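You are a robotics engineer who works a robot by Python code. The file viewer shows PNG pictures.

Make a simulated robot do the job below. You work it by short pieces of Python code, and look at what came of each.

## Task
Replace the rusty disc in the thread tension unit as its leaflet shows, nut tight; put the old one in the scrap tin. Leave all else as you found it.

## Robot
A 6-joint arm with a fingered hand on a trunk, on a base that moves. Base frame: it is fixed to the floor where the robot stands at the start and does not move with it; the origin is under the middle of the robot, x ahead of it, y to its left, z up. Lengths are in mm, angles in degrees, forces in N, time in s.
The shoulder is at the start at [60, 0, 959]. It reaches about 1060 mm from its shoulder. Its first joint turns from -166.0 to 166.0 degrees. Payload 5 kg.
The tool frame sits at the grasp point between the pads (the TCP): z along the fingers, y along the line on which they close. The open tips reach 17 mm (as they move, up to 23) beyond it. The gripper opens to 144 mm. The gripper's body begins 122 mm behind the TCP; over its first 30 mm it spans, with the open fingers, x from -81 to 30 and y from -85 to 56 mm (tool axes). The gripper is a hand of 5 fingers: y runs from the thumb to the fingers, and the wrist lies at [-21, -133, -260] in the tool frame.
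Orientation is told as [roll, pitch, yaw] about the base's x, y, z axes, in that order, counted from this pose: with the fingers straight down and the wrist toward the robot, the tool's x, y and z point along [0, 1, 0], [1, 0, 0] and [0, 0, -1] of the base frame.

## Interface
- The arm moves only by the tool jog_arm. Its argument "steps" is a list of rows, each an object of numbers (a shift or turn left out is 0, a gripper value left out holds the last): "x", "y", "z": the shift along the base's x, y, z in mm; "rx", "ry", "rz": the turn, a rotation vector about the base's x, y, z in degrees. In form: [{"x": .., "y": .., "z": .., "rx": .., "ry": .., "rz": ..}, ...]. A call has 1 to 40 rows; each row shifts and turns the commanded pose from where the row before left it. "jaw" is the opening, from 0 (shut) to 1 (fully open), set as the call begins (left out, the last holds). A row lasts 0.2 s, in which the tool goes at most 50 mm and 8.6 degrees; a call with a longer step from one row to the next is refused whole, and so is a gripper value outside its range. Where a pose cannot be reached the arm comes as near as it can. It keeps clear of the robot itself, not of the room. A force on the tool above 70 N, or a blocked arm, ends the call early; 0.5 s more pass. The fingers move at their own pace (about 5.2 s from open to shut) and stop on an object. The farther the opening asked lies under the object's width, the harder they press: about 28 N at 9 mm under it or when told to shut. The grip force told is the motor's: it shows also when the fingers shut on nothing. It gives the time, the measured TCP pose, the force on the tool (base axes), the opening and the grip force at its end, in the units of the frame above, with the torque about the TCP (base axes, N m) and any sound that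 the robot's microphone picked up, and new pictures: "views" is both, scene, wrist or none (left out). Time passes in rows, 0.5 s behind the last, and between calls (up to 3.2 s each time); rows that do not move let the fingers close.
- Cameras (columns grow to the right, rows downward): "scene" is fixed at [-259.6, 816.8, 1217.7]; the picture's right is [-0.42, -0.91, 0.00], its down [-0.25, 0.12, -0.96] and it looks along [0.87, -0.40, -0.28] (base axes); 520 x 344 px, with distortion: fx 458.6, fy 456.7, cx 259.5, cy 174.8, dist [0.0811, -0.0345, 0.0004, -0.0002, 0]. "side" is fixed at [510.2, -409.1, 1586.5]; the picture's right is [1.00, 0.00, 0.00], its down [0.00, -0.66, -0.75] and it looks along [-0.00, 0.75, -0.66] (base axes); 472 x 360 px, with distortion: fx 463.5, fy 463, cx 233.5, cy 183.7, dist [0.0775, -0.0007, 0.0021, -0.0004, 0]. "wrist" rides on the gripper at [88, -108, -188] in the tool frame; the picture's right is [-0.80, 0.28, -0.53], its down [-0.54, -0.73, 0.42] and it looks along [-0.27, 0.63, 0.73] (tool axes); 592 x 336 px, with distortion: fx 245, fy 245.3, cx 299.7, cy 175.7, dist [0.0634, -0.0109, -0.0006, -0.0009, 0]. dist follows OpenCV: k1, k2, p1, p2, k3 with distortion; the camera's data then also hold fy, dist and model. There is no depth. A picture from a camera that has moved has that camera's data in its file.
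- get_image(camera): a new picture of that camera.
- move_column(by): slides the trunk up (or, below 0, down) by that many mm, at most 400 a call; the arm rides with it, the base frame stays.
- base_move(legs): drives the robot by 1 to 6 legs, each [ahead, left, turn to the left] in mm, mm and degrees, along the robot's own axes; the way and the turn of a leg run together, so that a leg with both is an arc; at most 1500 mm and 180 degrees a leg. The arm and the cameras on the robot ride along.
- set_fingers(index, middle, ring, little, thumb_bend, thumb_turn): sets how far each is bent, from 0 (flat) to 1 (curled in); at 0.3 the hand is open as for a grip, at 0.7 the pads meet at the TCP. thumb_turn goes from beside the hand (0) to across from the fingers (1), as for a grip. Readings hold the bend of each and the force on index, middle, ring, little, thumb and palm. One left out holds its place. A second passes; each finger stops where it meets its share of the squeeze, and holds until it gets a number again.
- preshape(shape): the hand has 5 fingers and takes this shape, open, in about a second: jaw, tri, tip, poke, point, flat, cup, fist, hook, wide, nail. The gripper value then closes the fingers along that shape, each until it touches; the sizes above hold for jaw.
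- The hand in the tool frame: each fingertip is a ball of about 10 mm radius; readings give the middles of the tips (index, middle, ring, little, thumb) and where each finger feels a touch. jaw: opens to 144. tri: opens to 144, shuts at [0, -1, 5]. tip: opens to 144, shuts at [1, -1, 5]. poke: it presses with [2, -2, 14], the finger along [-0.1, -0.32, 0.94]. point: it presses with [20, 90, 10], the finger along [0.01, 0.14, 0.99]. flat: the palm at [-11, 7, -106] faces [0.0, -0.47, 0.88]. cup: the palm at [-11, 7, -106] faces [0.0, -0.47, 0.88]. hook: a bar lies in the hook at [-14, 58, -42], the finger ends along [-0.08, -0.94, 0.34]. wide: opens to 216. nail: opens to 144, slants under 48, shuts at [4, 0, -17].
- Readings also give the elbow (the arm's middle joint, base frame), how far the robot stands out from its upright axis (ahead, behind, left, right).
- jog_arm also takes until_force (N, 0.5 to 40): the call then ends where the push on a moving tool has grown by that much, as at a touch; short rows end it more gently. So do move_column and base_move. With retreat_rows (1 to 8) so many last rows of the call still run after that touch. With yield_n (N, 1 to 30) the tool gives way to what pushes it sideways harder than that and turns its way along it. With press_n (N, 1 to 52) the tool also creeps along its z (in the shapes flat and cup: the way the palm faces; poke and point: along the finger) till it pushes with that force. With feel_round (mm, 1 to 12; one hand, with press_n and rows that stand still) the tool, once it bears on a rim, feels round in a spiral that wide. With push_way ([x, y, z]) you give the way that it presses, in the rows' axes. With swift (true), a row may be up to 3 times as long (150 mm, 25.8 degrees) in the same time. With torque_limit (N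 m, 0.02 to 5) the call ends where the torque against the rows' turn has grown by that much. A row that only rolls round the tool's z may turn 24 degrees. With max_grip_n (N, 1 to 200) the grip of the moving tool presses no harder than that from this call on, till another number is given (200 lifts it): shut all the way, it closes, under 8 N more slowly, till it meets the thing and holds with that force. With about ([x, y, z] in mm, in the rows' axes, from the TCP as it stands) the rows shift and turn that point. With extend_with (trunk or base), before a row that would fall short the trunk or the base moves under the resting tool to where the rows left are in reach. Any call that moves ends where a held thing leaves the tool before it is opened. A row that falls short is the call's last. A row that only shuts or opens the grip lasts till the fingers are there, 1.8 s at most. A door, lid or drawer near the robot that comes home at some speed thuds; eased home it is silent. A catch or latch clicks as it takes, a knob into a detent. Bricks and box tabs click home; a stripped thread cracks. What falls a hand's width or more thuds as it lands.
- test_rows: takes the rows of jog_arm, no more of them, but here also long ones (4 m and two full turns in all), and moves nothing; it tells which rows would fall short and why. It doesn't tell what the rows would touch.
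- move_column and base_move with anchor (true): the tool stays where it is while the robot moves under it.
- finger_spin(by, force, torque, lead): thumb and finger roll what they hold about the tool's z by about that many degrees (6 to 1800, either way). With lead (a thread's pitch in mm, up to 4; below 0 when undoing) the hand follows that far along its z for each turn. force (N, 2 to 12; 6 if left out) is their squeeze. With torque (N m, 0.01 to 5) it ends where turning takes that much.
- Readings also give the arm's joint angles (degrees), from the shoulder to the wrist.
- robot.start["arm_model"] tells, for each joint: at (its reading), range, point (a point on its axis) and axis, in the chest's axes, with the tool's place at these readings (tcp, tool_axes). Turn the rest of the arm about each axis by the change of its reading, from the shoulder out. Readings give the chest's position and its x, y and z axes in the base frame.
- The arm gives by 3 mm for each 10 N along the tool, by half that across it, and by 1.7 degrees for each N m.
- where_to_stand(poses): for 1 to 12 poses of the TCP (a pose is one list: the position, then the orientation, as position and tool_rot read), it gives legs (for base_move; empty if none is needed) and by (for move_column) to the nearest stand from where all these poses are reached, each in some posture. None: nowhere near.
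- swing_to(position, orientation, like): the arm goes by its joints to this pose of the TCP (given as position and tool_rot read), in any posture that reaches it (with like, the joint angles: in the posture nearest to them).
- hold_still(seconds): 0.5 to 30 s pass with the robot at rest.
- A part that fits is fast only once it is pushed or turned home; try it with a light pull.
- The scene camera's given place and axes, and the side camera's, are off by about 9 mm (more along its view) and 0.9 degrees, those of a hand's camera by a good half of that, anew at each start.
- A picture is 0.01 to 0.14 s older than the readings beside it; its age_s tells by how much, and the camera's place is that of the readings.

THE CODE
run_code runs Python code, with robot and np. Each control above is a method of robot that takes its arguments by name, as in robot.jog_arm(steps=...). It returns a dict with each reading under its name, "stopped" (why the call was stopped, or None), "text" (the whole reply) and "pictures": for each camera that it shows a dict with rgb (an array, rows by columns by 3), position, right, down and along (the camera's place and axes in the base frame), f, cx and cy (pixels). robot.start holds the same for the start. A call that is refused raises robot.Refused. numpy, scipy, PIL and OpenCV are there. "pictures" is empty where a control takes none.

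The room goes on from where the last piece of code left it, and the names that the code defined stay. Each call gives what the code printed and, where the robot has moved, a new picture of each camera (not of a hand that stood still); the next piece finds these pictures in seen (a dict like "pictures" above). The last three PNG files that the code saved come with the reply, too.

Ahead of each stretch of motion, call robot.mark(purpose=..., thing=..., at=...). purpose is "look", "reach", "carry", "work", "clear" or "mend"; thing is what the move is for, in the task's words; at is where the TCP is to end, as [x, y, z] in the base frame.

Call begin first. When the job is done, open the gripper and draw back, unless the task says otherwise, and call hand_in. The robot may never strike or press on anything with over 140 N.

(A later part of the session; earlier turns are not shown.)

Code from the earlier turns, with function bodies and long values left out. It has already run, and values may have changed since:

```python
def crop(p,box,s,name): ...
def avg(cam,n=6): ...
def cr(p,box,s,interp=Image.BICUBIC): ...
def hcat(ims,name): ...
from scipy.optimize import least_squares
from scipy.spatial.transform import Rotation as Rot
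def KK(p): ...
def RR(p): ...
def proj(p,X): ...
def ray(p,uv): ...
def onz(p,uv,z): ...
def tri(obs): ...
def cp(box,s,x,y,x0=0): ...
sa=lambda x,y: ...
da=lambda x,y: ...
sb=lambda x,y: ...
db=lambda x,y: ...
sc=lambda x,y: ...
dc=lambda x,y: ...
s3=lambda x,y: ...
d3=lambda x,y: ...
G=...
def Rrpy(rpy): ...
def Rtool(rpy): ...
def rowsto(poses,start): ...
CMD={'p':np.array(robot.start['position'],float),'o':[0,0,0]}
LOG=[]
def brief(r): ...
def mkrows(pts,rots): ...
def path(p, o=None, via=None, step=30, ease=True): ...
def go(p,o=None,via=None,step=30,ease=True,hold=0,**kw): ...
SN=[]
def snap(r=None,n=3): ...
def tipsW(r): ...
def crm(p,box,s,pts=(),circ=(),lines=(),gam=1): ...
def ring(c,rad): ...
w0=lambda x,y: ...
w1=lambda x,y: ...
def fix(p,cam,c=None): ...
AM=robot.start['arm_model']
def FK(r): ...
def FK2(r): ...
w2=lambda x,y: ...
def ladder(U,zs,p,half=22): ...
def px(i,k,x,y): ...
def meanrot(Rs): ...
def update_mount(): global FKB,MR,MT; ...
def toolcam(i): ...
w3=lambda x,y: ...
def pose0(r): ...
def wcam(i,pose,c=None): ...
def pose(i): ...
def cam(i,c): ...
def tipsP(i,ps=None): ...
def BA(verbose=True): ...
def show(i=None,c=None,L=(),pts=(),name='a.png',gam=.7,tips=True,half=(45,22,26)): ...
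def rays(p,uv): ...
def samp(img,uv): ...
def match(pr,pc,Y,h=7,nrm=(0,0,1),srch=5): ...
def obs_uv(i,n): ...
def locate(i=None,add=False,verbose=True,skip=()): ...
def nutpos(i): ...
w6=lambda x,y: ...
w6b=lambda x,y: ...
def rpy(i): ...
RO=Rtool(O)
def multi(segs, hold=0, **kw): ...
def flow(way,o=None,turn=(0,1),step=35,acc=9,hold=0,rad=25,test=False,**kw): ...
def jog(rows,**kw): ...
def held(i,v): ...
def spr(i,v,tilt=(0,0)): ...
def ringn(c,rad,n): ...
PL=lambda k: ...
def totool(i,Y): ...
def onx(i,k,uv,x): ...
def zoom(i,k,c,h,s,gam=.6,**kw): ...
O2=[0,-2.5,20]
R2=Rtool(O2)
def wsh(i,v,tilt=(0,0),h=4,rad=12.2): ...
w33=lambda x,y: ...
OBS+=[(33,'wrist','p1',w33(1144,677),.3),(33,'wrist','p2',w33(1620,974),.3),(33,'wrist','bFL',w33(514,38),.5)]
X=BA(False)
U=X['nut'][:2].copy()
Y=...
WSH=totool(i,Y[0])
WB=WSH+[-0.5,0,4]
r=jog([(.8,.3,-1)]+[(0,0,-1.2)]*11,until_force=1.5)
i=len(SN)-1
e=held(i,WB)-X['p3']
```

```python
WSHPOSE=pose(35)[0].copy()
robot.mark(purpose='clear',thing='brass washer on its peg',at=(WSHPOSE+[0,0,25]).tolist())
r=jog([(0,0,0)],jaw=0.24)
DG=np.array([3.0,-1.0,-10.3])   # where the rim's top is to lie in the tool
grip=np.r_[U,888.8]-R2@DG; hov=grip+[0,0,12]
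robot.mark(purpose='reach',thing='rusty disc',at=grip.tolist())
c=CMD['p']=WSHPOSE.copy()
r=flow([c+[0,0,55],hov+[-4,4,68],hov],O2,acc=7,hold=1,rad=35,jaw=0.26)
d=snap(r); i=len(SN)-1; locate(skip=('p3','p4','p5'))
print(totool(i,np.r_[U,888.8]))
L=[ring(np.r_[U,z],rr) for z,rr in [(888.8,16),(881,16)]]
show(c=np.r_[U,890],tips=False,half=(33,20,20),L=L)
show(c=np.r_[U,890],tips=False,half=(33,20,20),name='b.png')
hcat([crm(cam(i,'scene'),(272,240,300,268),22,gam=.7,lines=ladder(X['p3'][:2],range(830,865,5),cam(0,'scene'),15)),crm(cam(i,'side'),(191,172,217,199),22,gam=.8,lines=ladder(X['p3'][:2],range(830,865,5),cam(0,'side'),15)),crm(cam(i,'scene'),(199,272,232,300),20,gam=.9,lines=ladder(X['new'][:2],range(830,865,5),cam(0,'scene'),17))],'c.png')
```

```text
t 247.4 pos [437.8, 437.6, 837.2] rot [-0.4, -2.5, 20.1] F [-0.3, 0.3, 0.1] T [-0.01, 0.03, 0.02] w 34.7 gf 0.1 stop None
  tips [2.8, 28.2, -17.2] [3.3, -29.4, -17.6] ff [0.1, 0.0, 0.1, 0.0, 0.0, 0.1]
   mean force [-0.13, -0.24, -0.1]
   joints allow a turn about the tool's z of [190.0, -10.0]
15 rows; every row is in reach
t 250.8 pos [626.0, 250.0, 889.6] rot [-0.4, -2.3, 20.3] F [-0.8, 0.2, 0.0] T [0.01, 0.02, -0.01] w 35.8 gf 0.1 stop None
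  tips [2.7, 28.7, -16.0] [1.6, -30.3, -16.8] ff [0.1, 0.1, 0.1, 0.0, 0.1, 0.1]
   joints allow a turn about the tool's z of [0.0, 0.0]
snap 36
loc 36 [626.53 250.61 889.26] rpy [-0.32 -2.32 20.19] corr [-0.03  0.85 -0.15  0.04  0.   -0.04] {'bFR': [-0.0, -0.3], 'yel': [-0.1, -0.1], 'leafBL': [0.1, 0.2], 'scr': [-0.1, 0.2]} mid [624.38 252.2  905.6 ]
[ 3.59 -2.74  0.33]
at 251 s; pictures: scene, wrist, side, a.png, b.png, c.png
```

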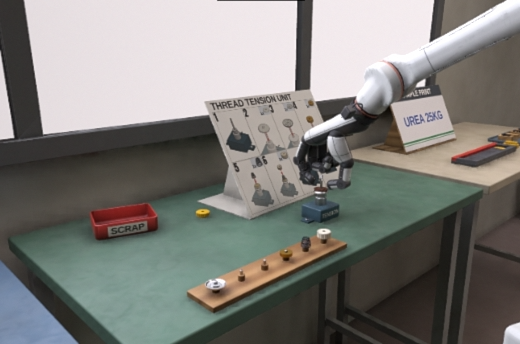

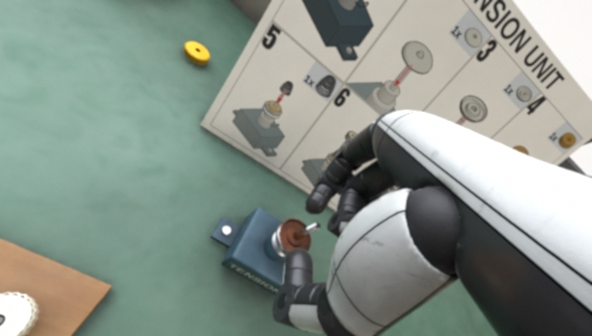

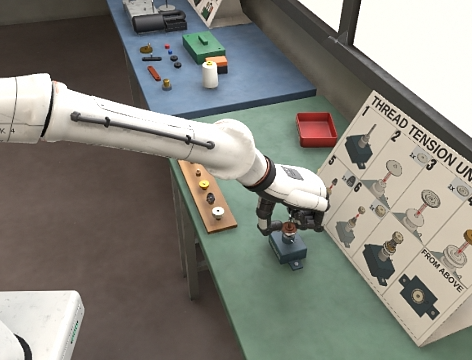

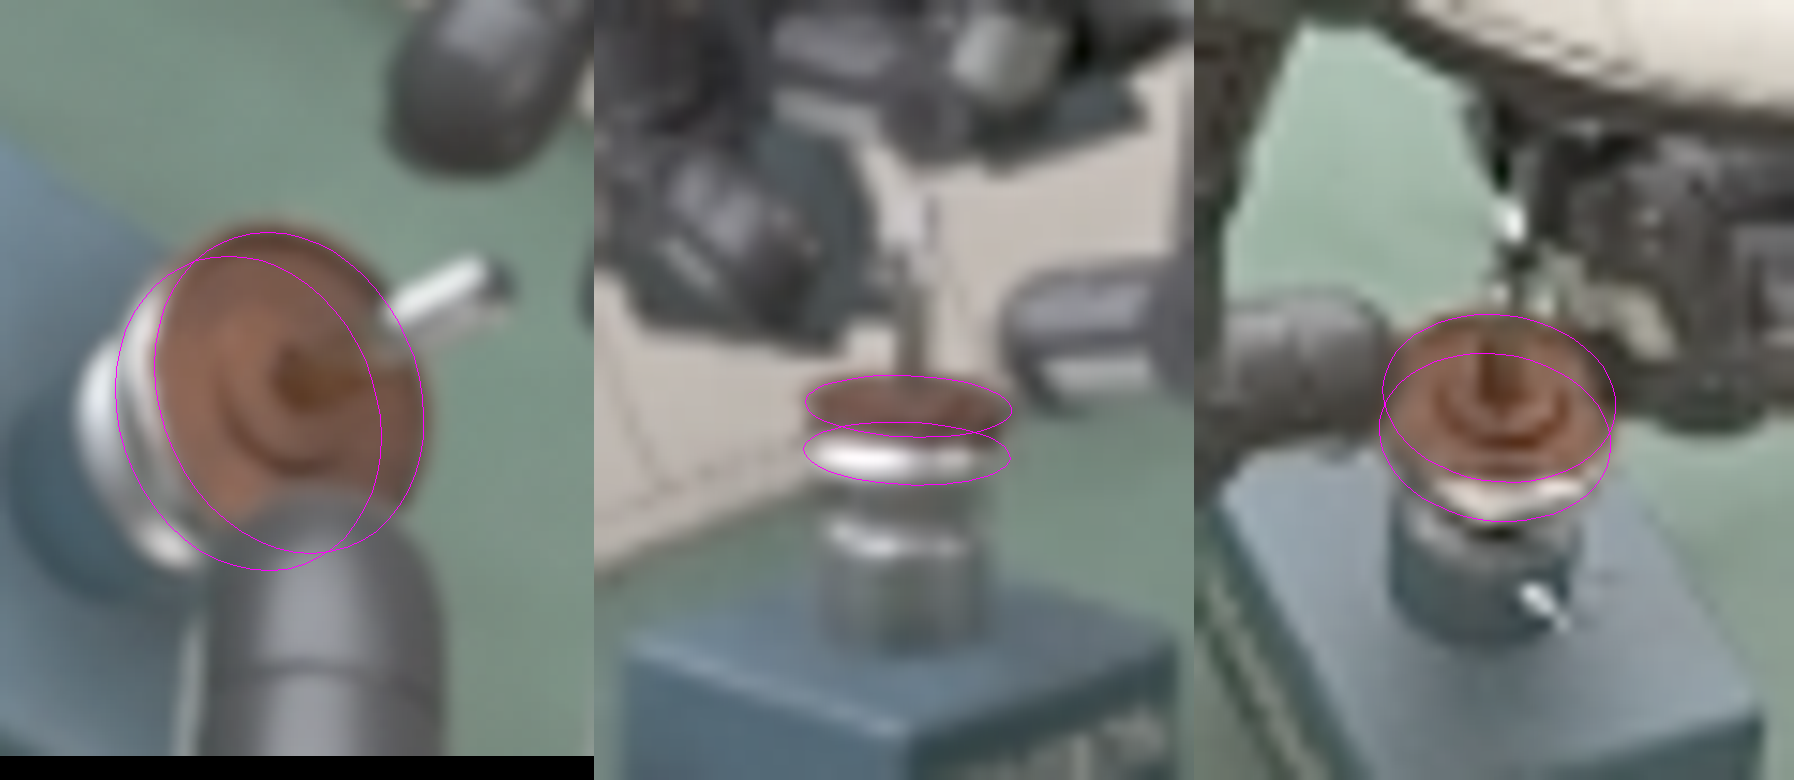

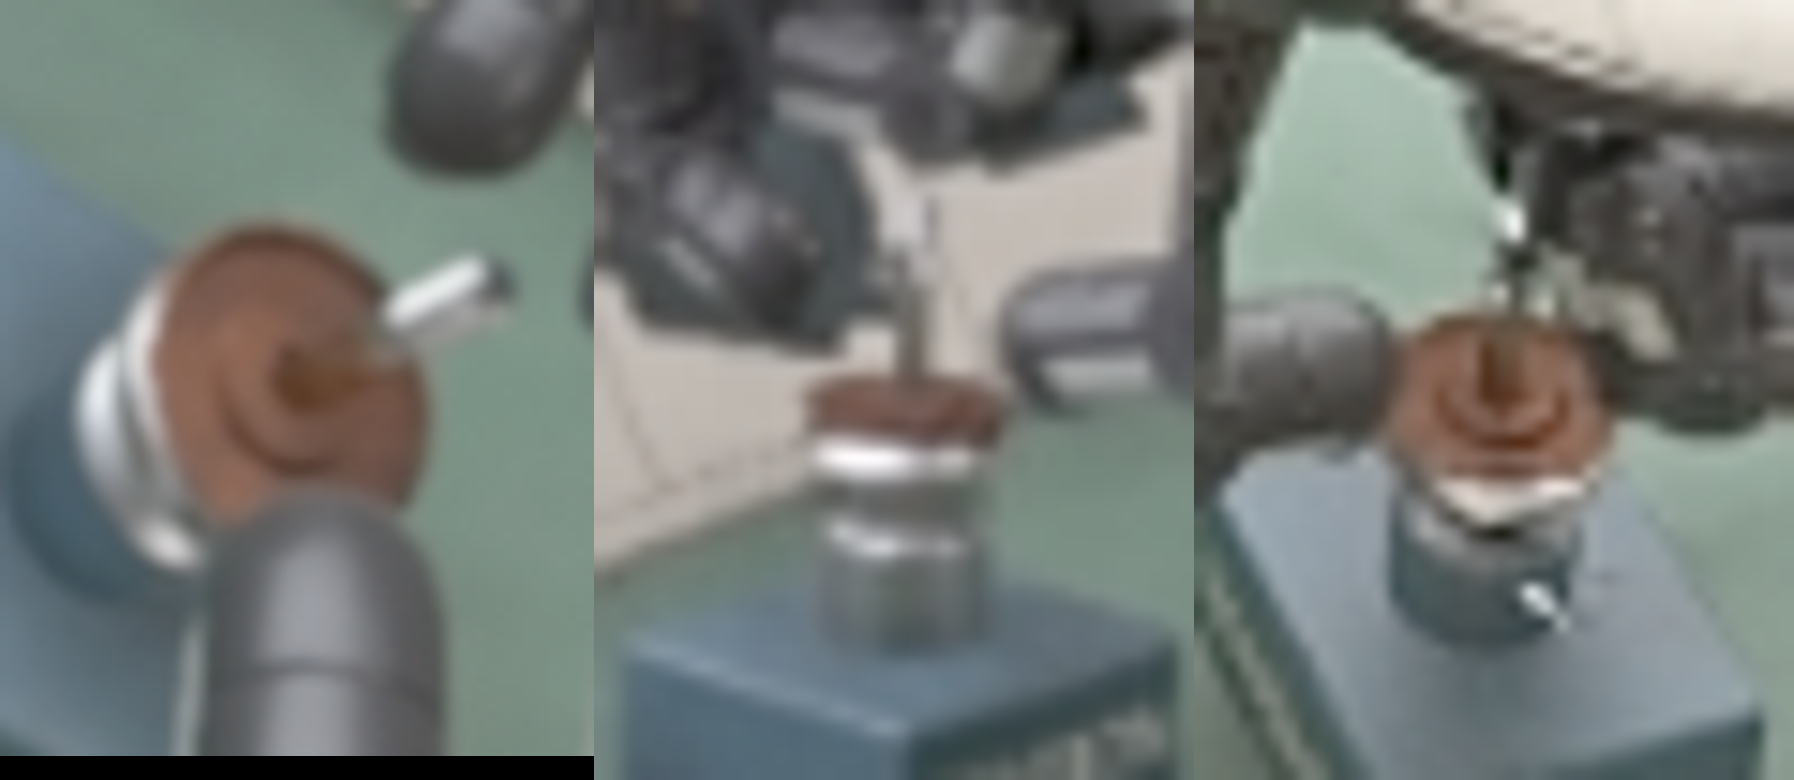

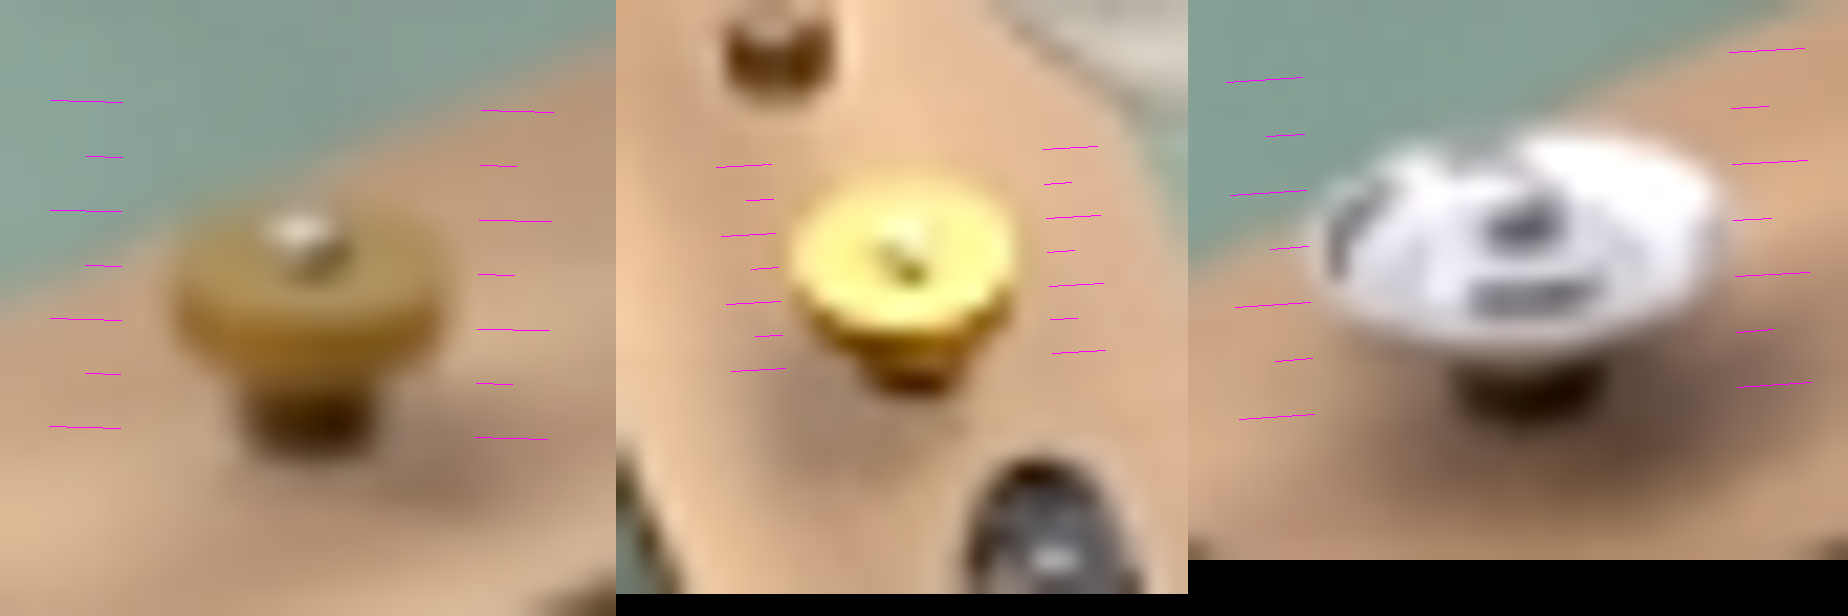

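```python
print(grip)
r=go(grip+[0.3,0,0.2],step=6)
r=jog([(0,0,0)]*3,jaw=0,max_grip_n=6)
print(RO.T@r['mean force'])
d=snap(r); i=len(SN)-1; locate(skip=('p3','p4','p5'))
print(totool(i,np.r_[U,888.8]))
show(c=np.r_[U,890],tips=False,half=(33,20,20),L=L[:1])
```

```text
[625.12 250.7  878.55]
t 251.7 pos [623.4, 251.1, 879.6] rot [-0.3, -2.4, 20.1] F [0.0, -0.1, -0.3] T [0.01, -0.02, -0.03] w 35.8 gf 0.0 stop None
  tips [2.7, 28.7, -16.0] [1.6, -30.3, -16.8] ff [0.0, 0.0, 0.0, 0.0, 0.0, 0.1]
   joints allow a turn about the tool's z of [0.0, 0.0]
t 253.8 pos [623.7, 249.9, 880.9] rot [-0.3, -2.4, 20.1] F [-0.1, -0.7, 0.2] T [0.02, -0.01, -0.02] w 23.2 gf 5.8 stop None
  tips [5.0, 21.1, -15.1] [3.5, -24.9, -17.9] ff [6.3, 0.0, 0.0, 0.1, 5.6, 0.1]
   mean force [0.38, -0.13, 0.53]
   touch [[-0.8, 15.1, -7.1], None, None, None, [1.7, -17.8, -8.7]]
   joints allow a turn about the tool's z of [0.0, 0.0]
[-0.25  0.31 -0.53]
snap 37
loc 37 [625.35 250.85 880.22] rpy [-0.3  -2.42 20.15] corr [ 0.43  0.91 -0.3   0.01 -0.    0.01] {'bFR': [0.1, -0.4], 'yel': [-0.2, -0.2], 'leafBL': [0.0, 0.4], 'scr': [-0.2, 0.1]} mid [621.42 254.03 896.61]
[ 2.9  -1.34 -8.66]
at 254 s; pictures: scene, wrist, side, a.png
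```

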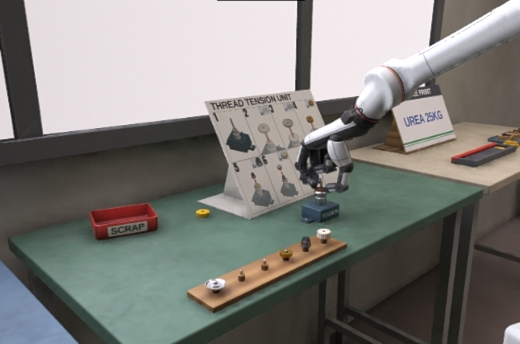

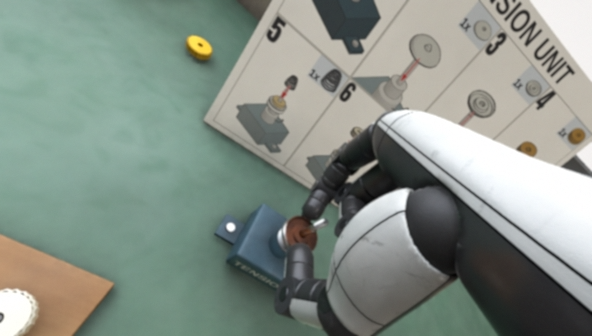

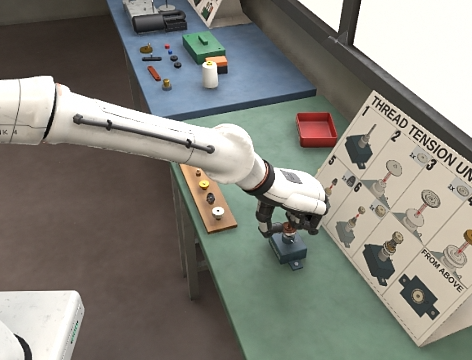

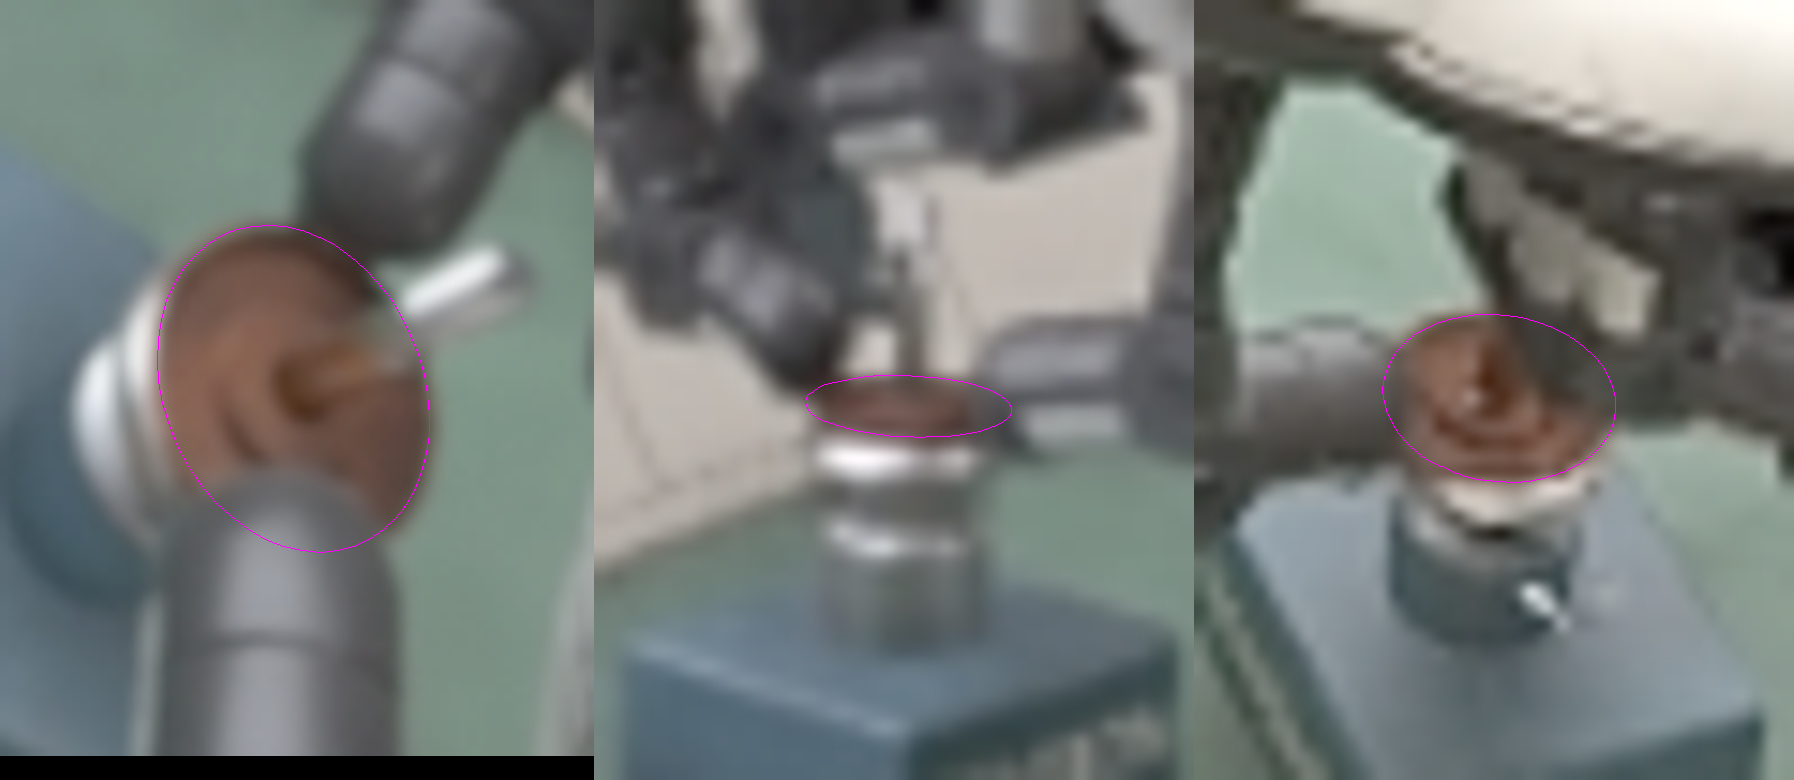

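```python
DSK=totool(37,np.r_[U,888.8])
robot.mark(purpose='carry',thing='rusty disc, to the scrap tin',at=[735,685,835])
r=jog([(0,0,1),(0,0,2),(0,0,3),(0,0,4),(0,0,4),(0,0,2),(0,0,0),(0,0,0)])
print(RO.T@r['mean force'])
d=snap(r); i=len(SN)-1; locate(skip=('p3','p4','p5'))
show(c=held(i,DSK)-[0,0,5],tips=False,half=(33,20,20),L=[ring(held(i,DSK),16)])
show(c=held(i,DSK)-[0,0,5],tips=False,half=(33,20,20),name='b.png')
```

```text
t 255.8 pos [624.4, 251.5, 895.1] rot [-0.3, -2.4, 20.1] F [2.8, -1.1, 0.2] T [-0.04, -0.01, -0.01] w 23.2 gf 5.7 stop None
  tips [2.5, 22.1, -15.6] [3.5, -24.9, -17.9] ff [6.2, 0.0, 0.1, 0.1, 4.1, 0.0]
   mean force [2.73, -0.73, -0.51]
   touch [[-0.4, 14.4, -6.8], None, None, None, [-0.9, -16.2, -6.7]]
   joints allow a turn about the tool's z of [0.0, 0.0]
[-1.62  2.32  0.51]
snap 38
loc 38 [625.03 251.39 894.25] rpy [-0.35 -2.36 20.15] corr [ 0.84  0.01 -0.36 -0.03 -0.01 -0.01] {'bFR': [0.1, -0.2], 'yel': [-0.1, -0.1], 'leafBL': [0.0, 0.2], 'scr': [-0.1, 0.2]} mid [622.   253.58 910.91]
at 256 s; pictures: scene, wrist, side, a.png, b.png
```

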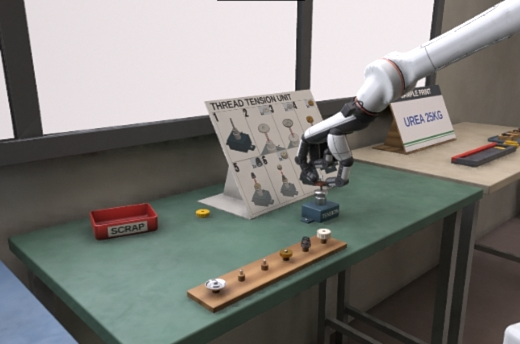

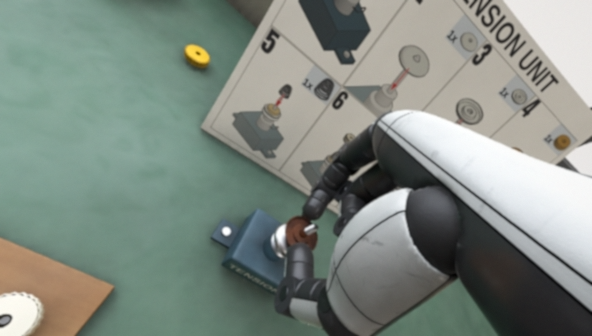

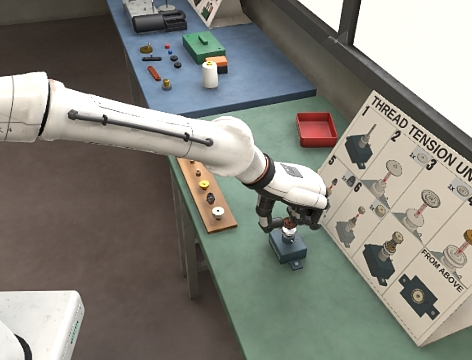

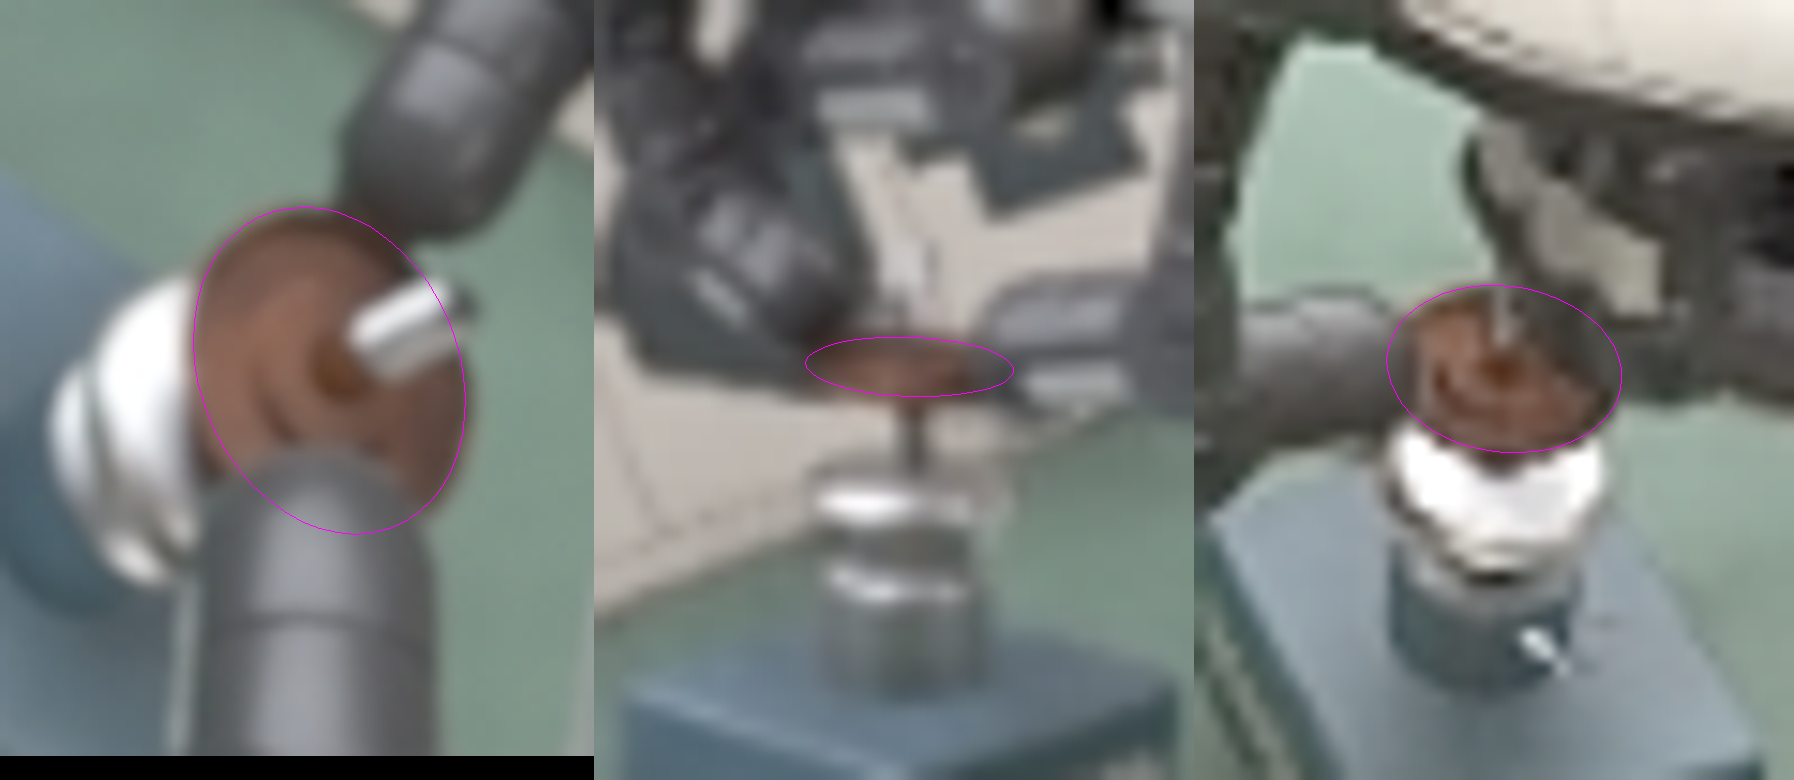

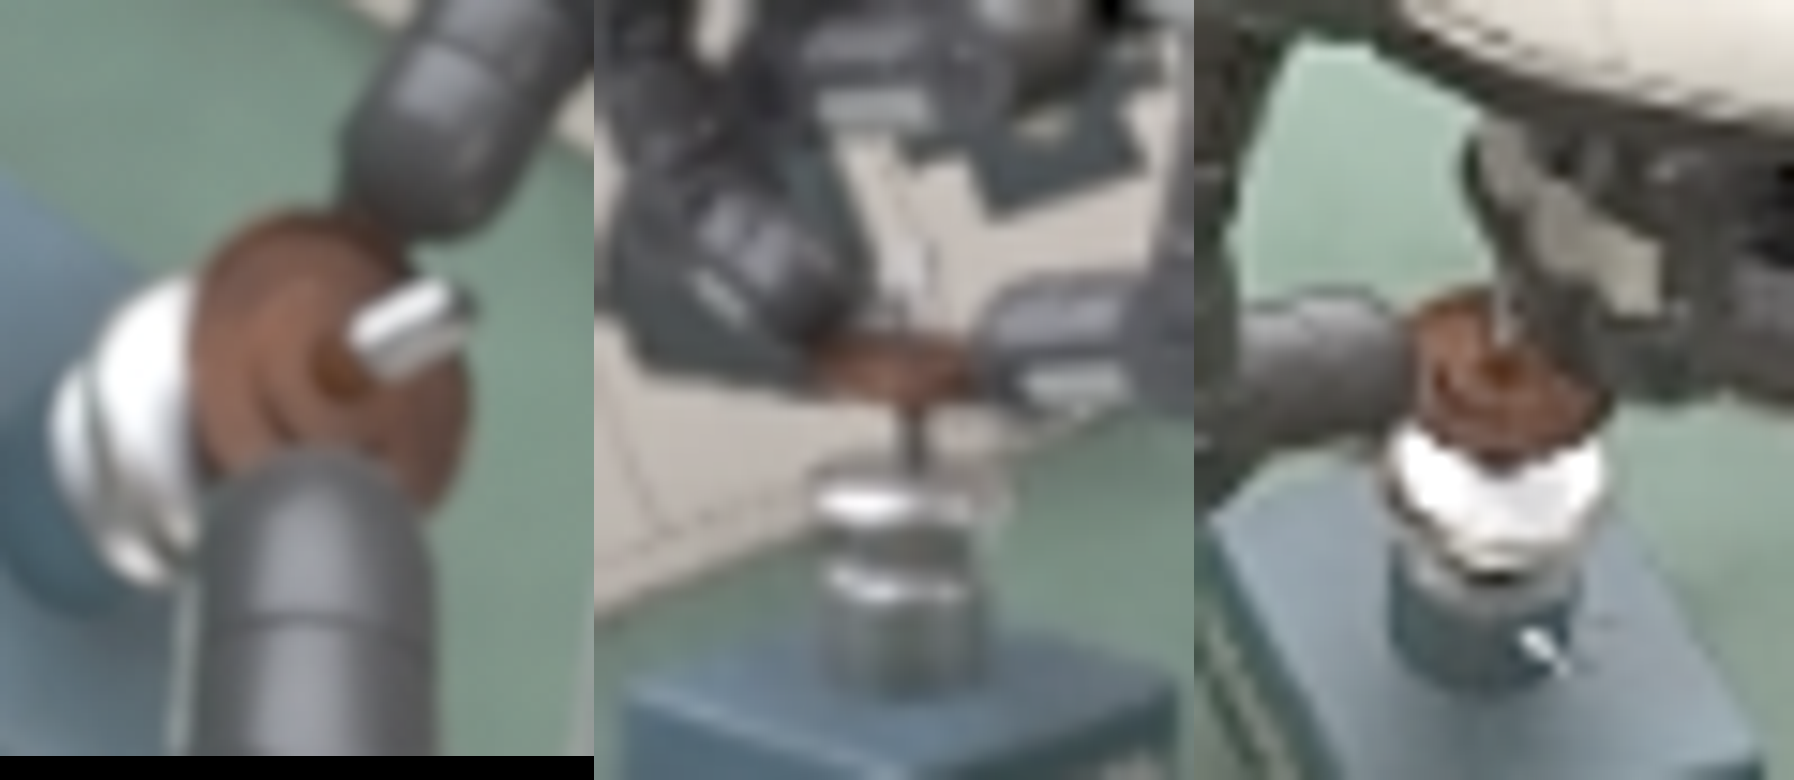

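```python
r=jog([(1.1,-.35,0.5),(0,0,2),(0,0,4),(0,0,5),(0,0,5),(0,0,5),(0,0,5),(0,0,5),(0,0,5),(0,0,3)])
d=snap(r); i=len(SN)-1; locate(skip=('p3','p4','p5'))
show(c=held(i,DSK)-[0,0,15],tips=False,half=(42,25,25),L=[ring(held(i,DSK),16)])
TIN={k:tri([(cam(0,'scene'),G[k][0]),(cam(0,'side'),G[k][1])])[0] for k in ['tinNL','tinNR','tinFR','tinFL']}; print(TIN)
HM=[((3,-30,-18),11),((0,-42,-21),11),((-3,-54,-24),14),((-3,-58,-42),13),((-3,-62,-60),14),((3,28,-16),10),((1,46,-29),11),((0,60,-52),12),((-22,35,-50),13),((-22,55,-55),13),((-45,35,-55),13),((-62,25,-62),12)]
C=[(held(21,c),rr) for c,rr in HM]
hcat([crm(cam(21,'scene'),(285,125,365,205),9,circ=C,gam=.6),crm(cam(21,'side'),(245,165,345,245),9,circ=C,gam=.6)],'b.png')
Lt=[np.array(list(TIN.values())+[TIN['tinNL']])]
hcat([crm(cam(0,'scene'),(80,195,170,250),7,lines=Lt),crm(cam(0,'side'),(285,100,345,155),8,lines=Lt),crm(cam(33,'wrist'),(240,0,345,70),6,lines=Lt)],'c.png')
```

```text
t 258.1 pos [624.5, 249.6, 935.2] rot [-0.3, -2.4, 20.1] F [-0.8, -0.4, 0.5] T [0.02, 0.0, 0.03] w 22.5 gf 3.2 stop None
  tips [2.6, 21.6, -15.2] [3.6, -26.6, -17.0] ff [2.9, 0.1, 0.0, 0.0, 2.9, 0.1]
   touch [[-1.2, 13.5, -7.4], None, None, None, [-0.7, -17.6, -6.1]]
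   joints allow a turn about the tool's z of [130.0, 0.0]
snap 39
loc 39 [625.84 250.41 934.69] rpy [-0.4  -2.43 20.18] corr [ 1.23  0.2  -0.41 -0.03 -0.03 -0.03] {'bFR': [0.0, -0.2], 'yel': [-0.1, -0.0], 'leafBL': [0.0, 0.1], 'scr': [-0.0, 0.1]} mid [621.75 252.33 950.65]
{'tinNL': array([692.92, 750.08, 855.25]), 'tinNR': array([689.95, 622.64, 856.5 ]), 'tinFR': array([790.14, 623.06, 855.06]), 'tinFL': array([790.31, 751.32, 854.88])}
at 258 s; pictures: scene, wrist, side, a.png, b.png, c.png
```

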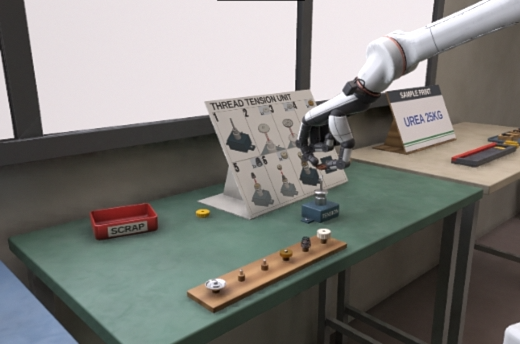

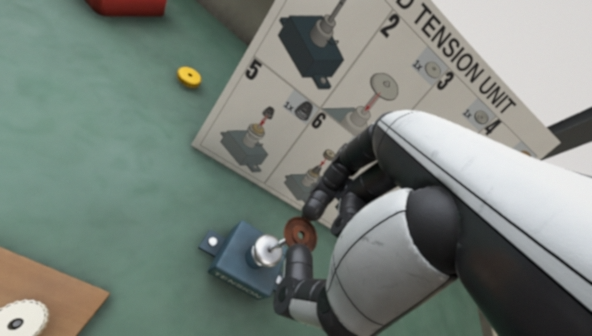

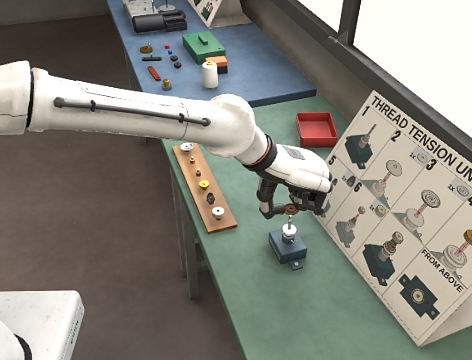

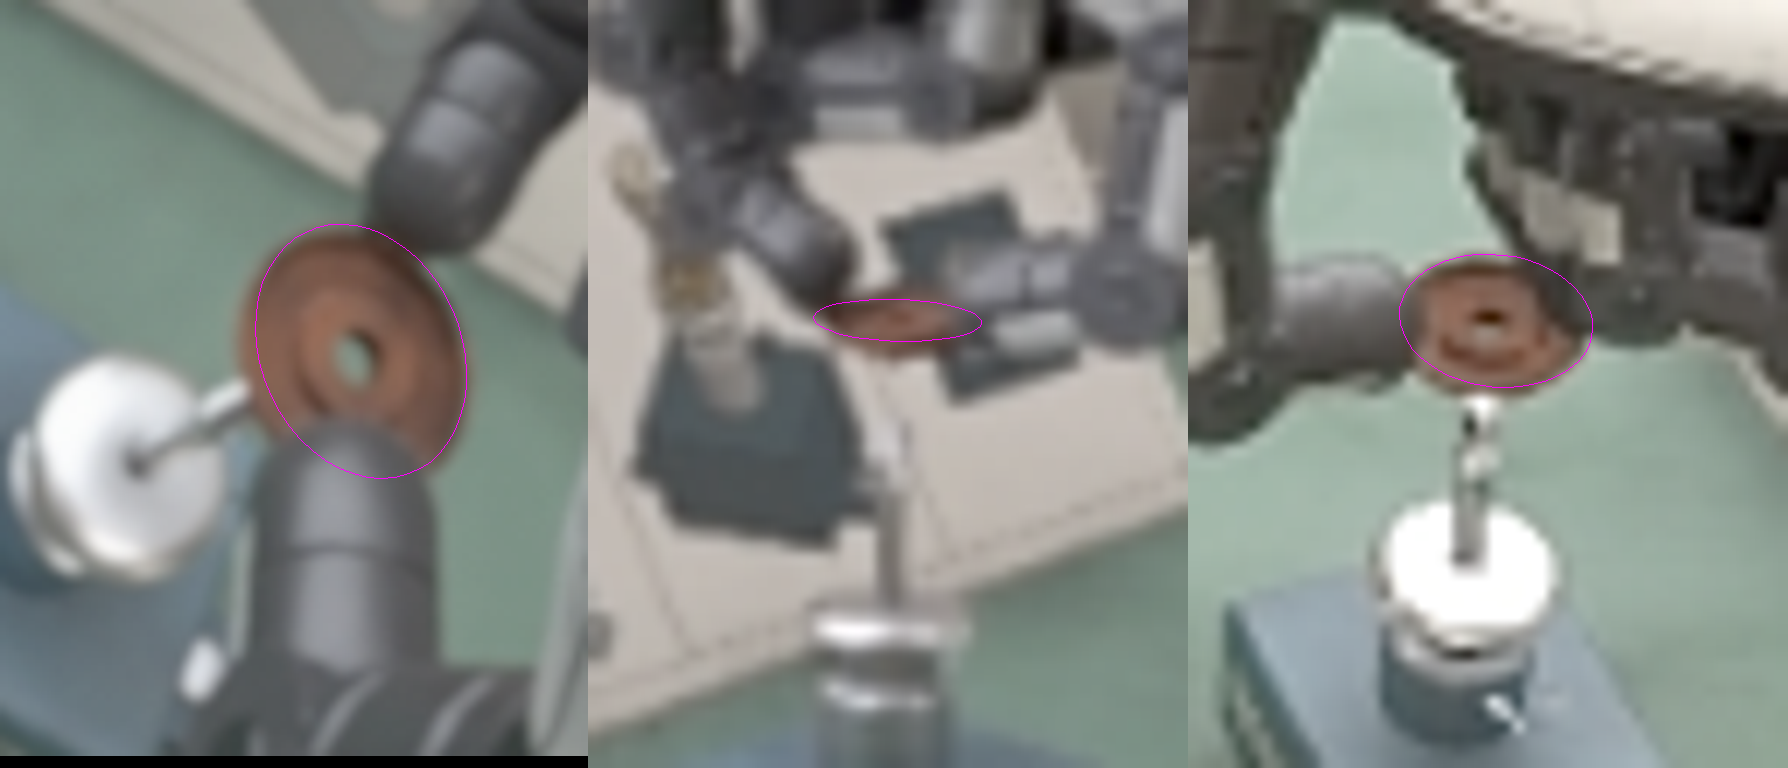

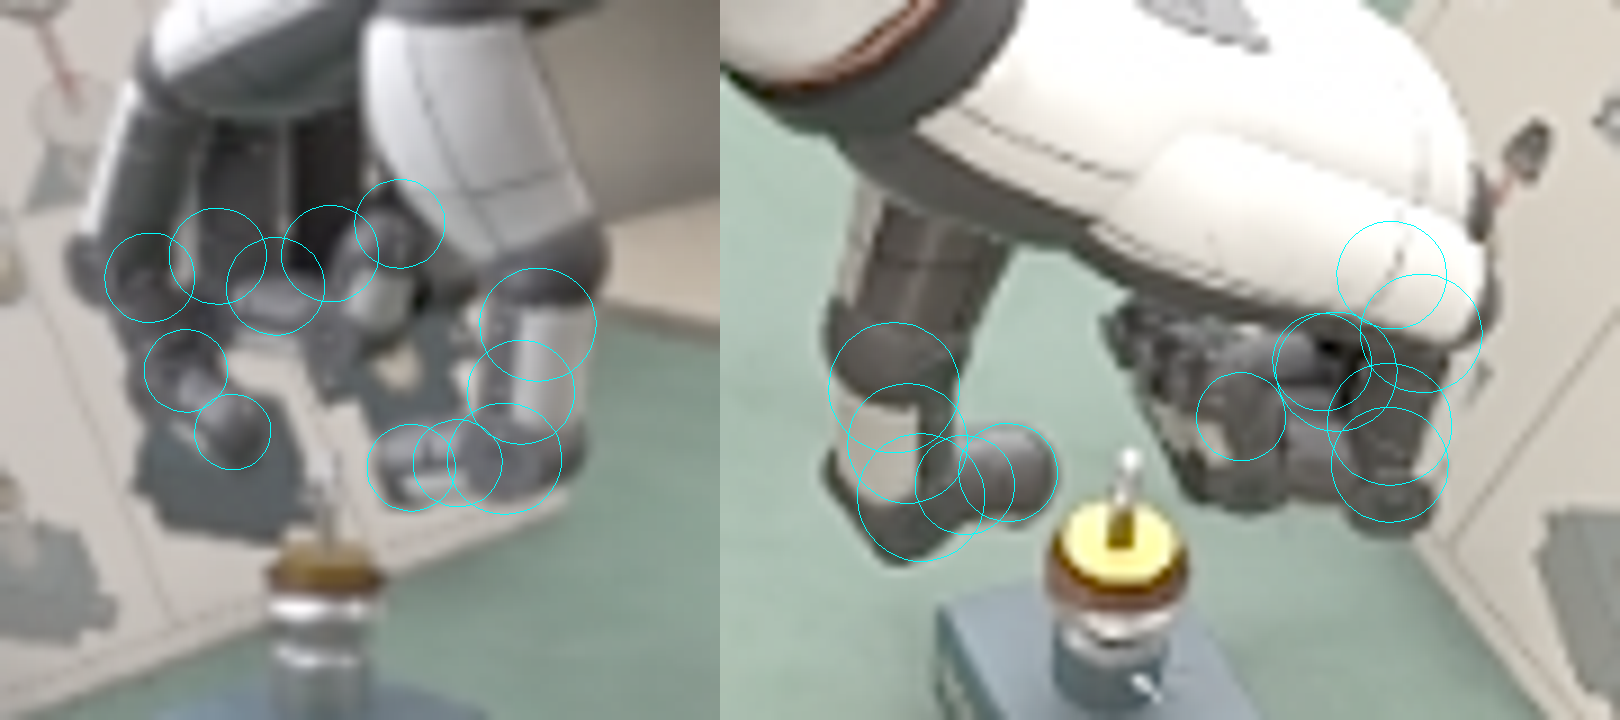

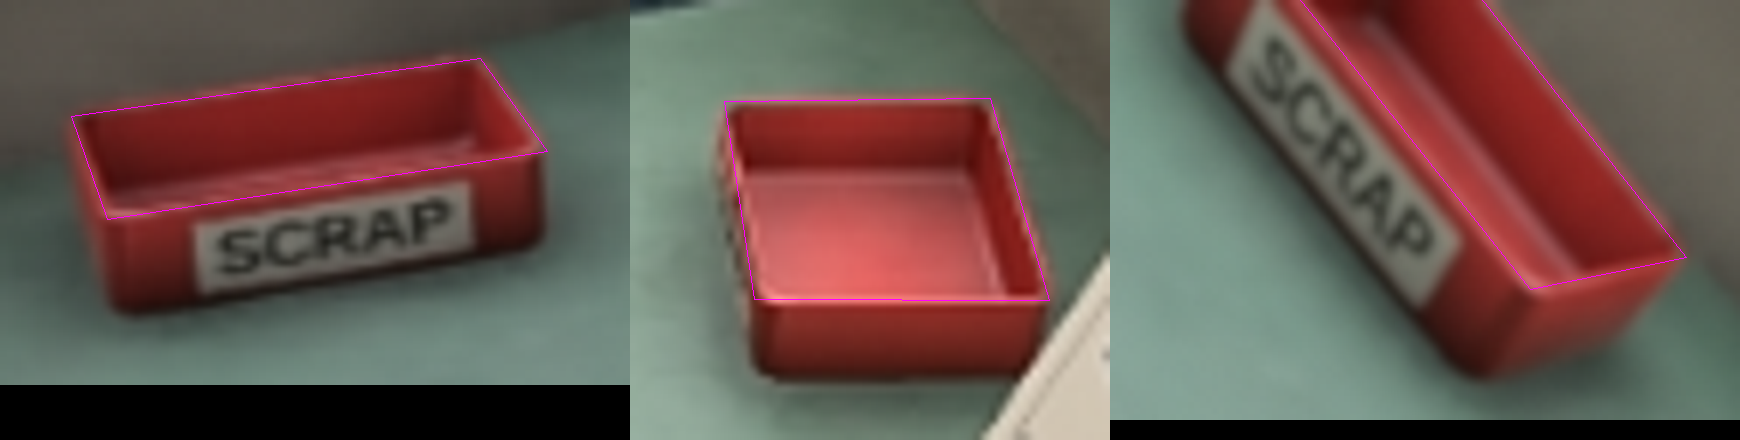

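```python
HM=[((3,-28,-18),11),((0,-42,-21),12),((-3,-56,-24),15),((-3,-59,-44),14),((-3,-62,-65),16),((3,26,-16),10),((2,38,-23),10),((1,50,-31),12),((0,68,-50),13),((-22,20,-48),13),((-22,50,-48),13),((-45,35,-55),13),((-62,25,-62),12),((3,-1,-6),5),((17,-1,-4),3),((-11,-1,-9),3)]
HC=np.array([h[0] for h in HM],float); HR=np.array([h[1] for h in HM],float)
x0,x1,y0,y1,zr,zf=691,790,623,751,856,825
def clr(p,o):
    Q=p+HC@Rtool(o).T
    dx=np.minimum(Q[:,0]-x0,x1-Q[:,0]); dy=np.minimum(Q[:,1]-y0,y1-Q[:,1])
    dh=np.where((dx>0)&(dy>0),np.minimum(dx,dy),np.hypot(np.minimum(dx,0),np.minimum(dy,0)))
    return min((np.hypot(dh,np.maximum(Q[:,2]-zr,0))-1.5-HR).min(),(Q[:,2]-zf-HR).min())
def FKq(q,r=LOG[-1]):
    rr=dict(r); rr['joint angles']=q; p,R=FK2(rr); return p-FKB,R
rng=np.array(AM['range'])[[0,1,3,4,5,6]]
def IK(p,o,q0):
    R=Rtool(o)
    def f(q):
        pp,RR_=FKq(np.insert(q,2,0)); return np.r_[pp-p,3*Rot.from_matrix(RR_@R.T).as_rotvec(degrees=True)]
    s=least_squares(f,q0,bounds=(rng[:,0],rng[:,1]),max_nfev=40); return s.x,np.linalg.norm(s.fun)
res=[]
for yaw in (45,55,65,75):
  for pit in (-10,-15,-20,-25):
    for rol in (0,-10,-20):
        o=[rol,pit,yaw]; R=Rtool(o); best=None
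        for z in range(835,880,4):
            c=[(clr(np.array([x,y,z])-R@DSK,o),x,y) for x in range(715,770,4) for y in range(660,725,4)]
            ok=[k for k in c if k[0]>=6]
            if ok: best=(z,)+min(ok,key=lambda k:np.hypot(k[1]-60,k[2])); break
        if best:
            p=np.array([best[2],best[3],best[0]])-R@DSK; q,e=IK(p,o,np.array([-45,50,40,0,30,0.]))
            if e<5: print(o,best,q.round(),round(e,1))
```

```text
[0, -25, 45] (859, np.float64(7.751072545598372), 755, 696) [-43.  69.  28.  -2.  24. -11.] 0.0
[-10, -25, 45] (855, np.float64(6.523662498783324), 763, 692) [-46.  71.  26. -30.  26.   9.] 0.0
[-20, -25, 45] (855, np.float64(6.796935353807271), 767, 688) [-49.  75.  19. -51.  34.  19.] 0.0
[-20, -20, 55] (851, np.float64(6.790480298260846), 755, 696) [-47.  78.  12. -27.  36. -11.] 1.9
[0, -25, 55] (859, np.float64(9.213979976219612), 747, 704) [-41.  78.  12.  15.  36. -37.] 0.7
[-10, -25, 55] (855, np.float64(6.523662498783324), 751, 700) [-44.  69.  29.  -0.  22. -22.] 0.0
[-20, -25, 55] (855, np.float64(6.796935353807271), 759, 696) [-47.  69.  31. -33.  21.   5.] 0.0
[-20, -20, 65] (851, np.float64(7.750976469119109), 747, 704) [-45.  78.  12.  -6.  35. -34.] 0.9
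[-10, -25, 65] (855, np.float64(6.523662498783324), 743, 708) [-42.  76.  17.  19.  33. -50.] 0.0
[-20, -25, 65] (855, np.float64(6.796935353807271), 747, 704) [-45.  67.  34.   6.  17. -35.] 0.0
[-20, -20, 75] (851, np.float64(6.68508775356521), 735, 708) [-43.  78.  12.  12.  38. -57.] 0.9
[-20, -25, 75] (855, np.float64(6.796935353807271), 739, 708) [-42.  69.  30.  34.  25. -71.] 0.0
at 258 s; pictures: none, as the robot has not moved
```

```python
OT=[-10,-25,55]; RT=Rtool(OT); PT=np.array([751,700,856.])-RT@DSK; print(PT)
robot.mark(purpose='carry',thing='rusty disc, to the scrap tin',at=PT.tolist())
r=flow([[560,450,925],PT+[-8,-10,40]],OT,turn=(.15,.97),acc=5,step=32,rad=110,hold=1)
if r:
    print(r['joint angles'])
    d=snap(r); i=len(SN)-1; CMD['p']=pose(i)[0]
    C=[(held(i,c),rr) for c,rr in HM[:9]]
    hcat([crm(cam(i,'scene'),(75,165,185,250),6,lines=Lt+[ringn(held(i,DSK),16,RT[:,2])],circ=C),crm(cam(i,'side'),(275,85,350,155),7,lines=Lt,circ=C),crm(cam(i,'wrist'),(190,150,370,320),4,lines=Lt)],'a.png')
```

```text
[757.21 701.27 849.3 ]
21 rows; every row is in reach
t 263.0 pos [749.0, 691.3, 889.0] rot [-10.3, -24.8, 55.3] F [-0.6, 0.6, 0.7] T [0.0, 0.0, 0.02] w 23.4 gf 3.1 stop None
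  tips [2.5, 21.0, -16.5] [3.7, -25.2, -18.4] ff [2.6, 0.0, 0.1, 0.0, 2.6, 0.0]
   touch [[-0.3, 14.0, -6.6], None, None, None, [-0.3, -18.2, -7.2]]
   joints allow a turn about the tool's z of [0.0, 0.0]
[-43.9, 62.1, 0.0, 36.0, 0.3, 22.4, -22.8]
snap 40
at 263 s; pictures: scene, wrist, side, a.png
```

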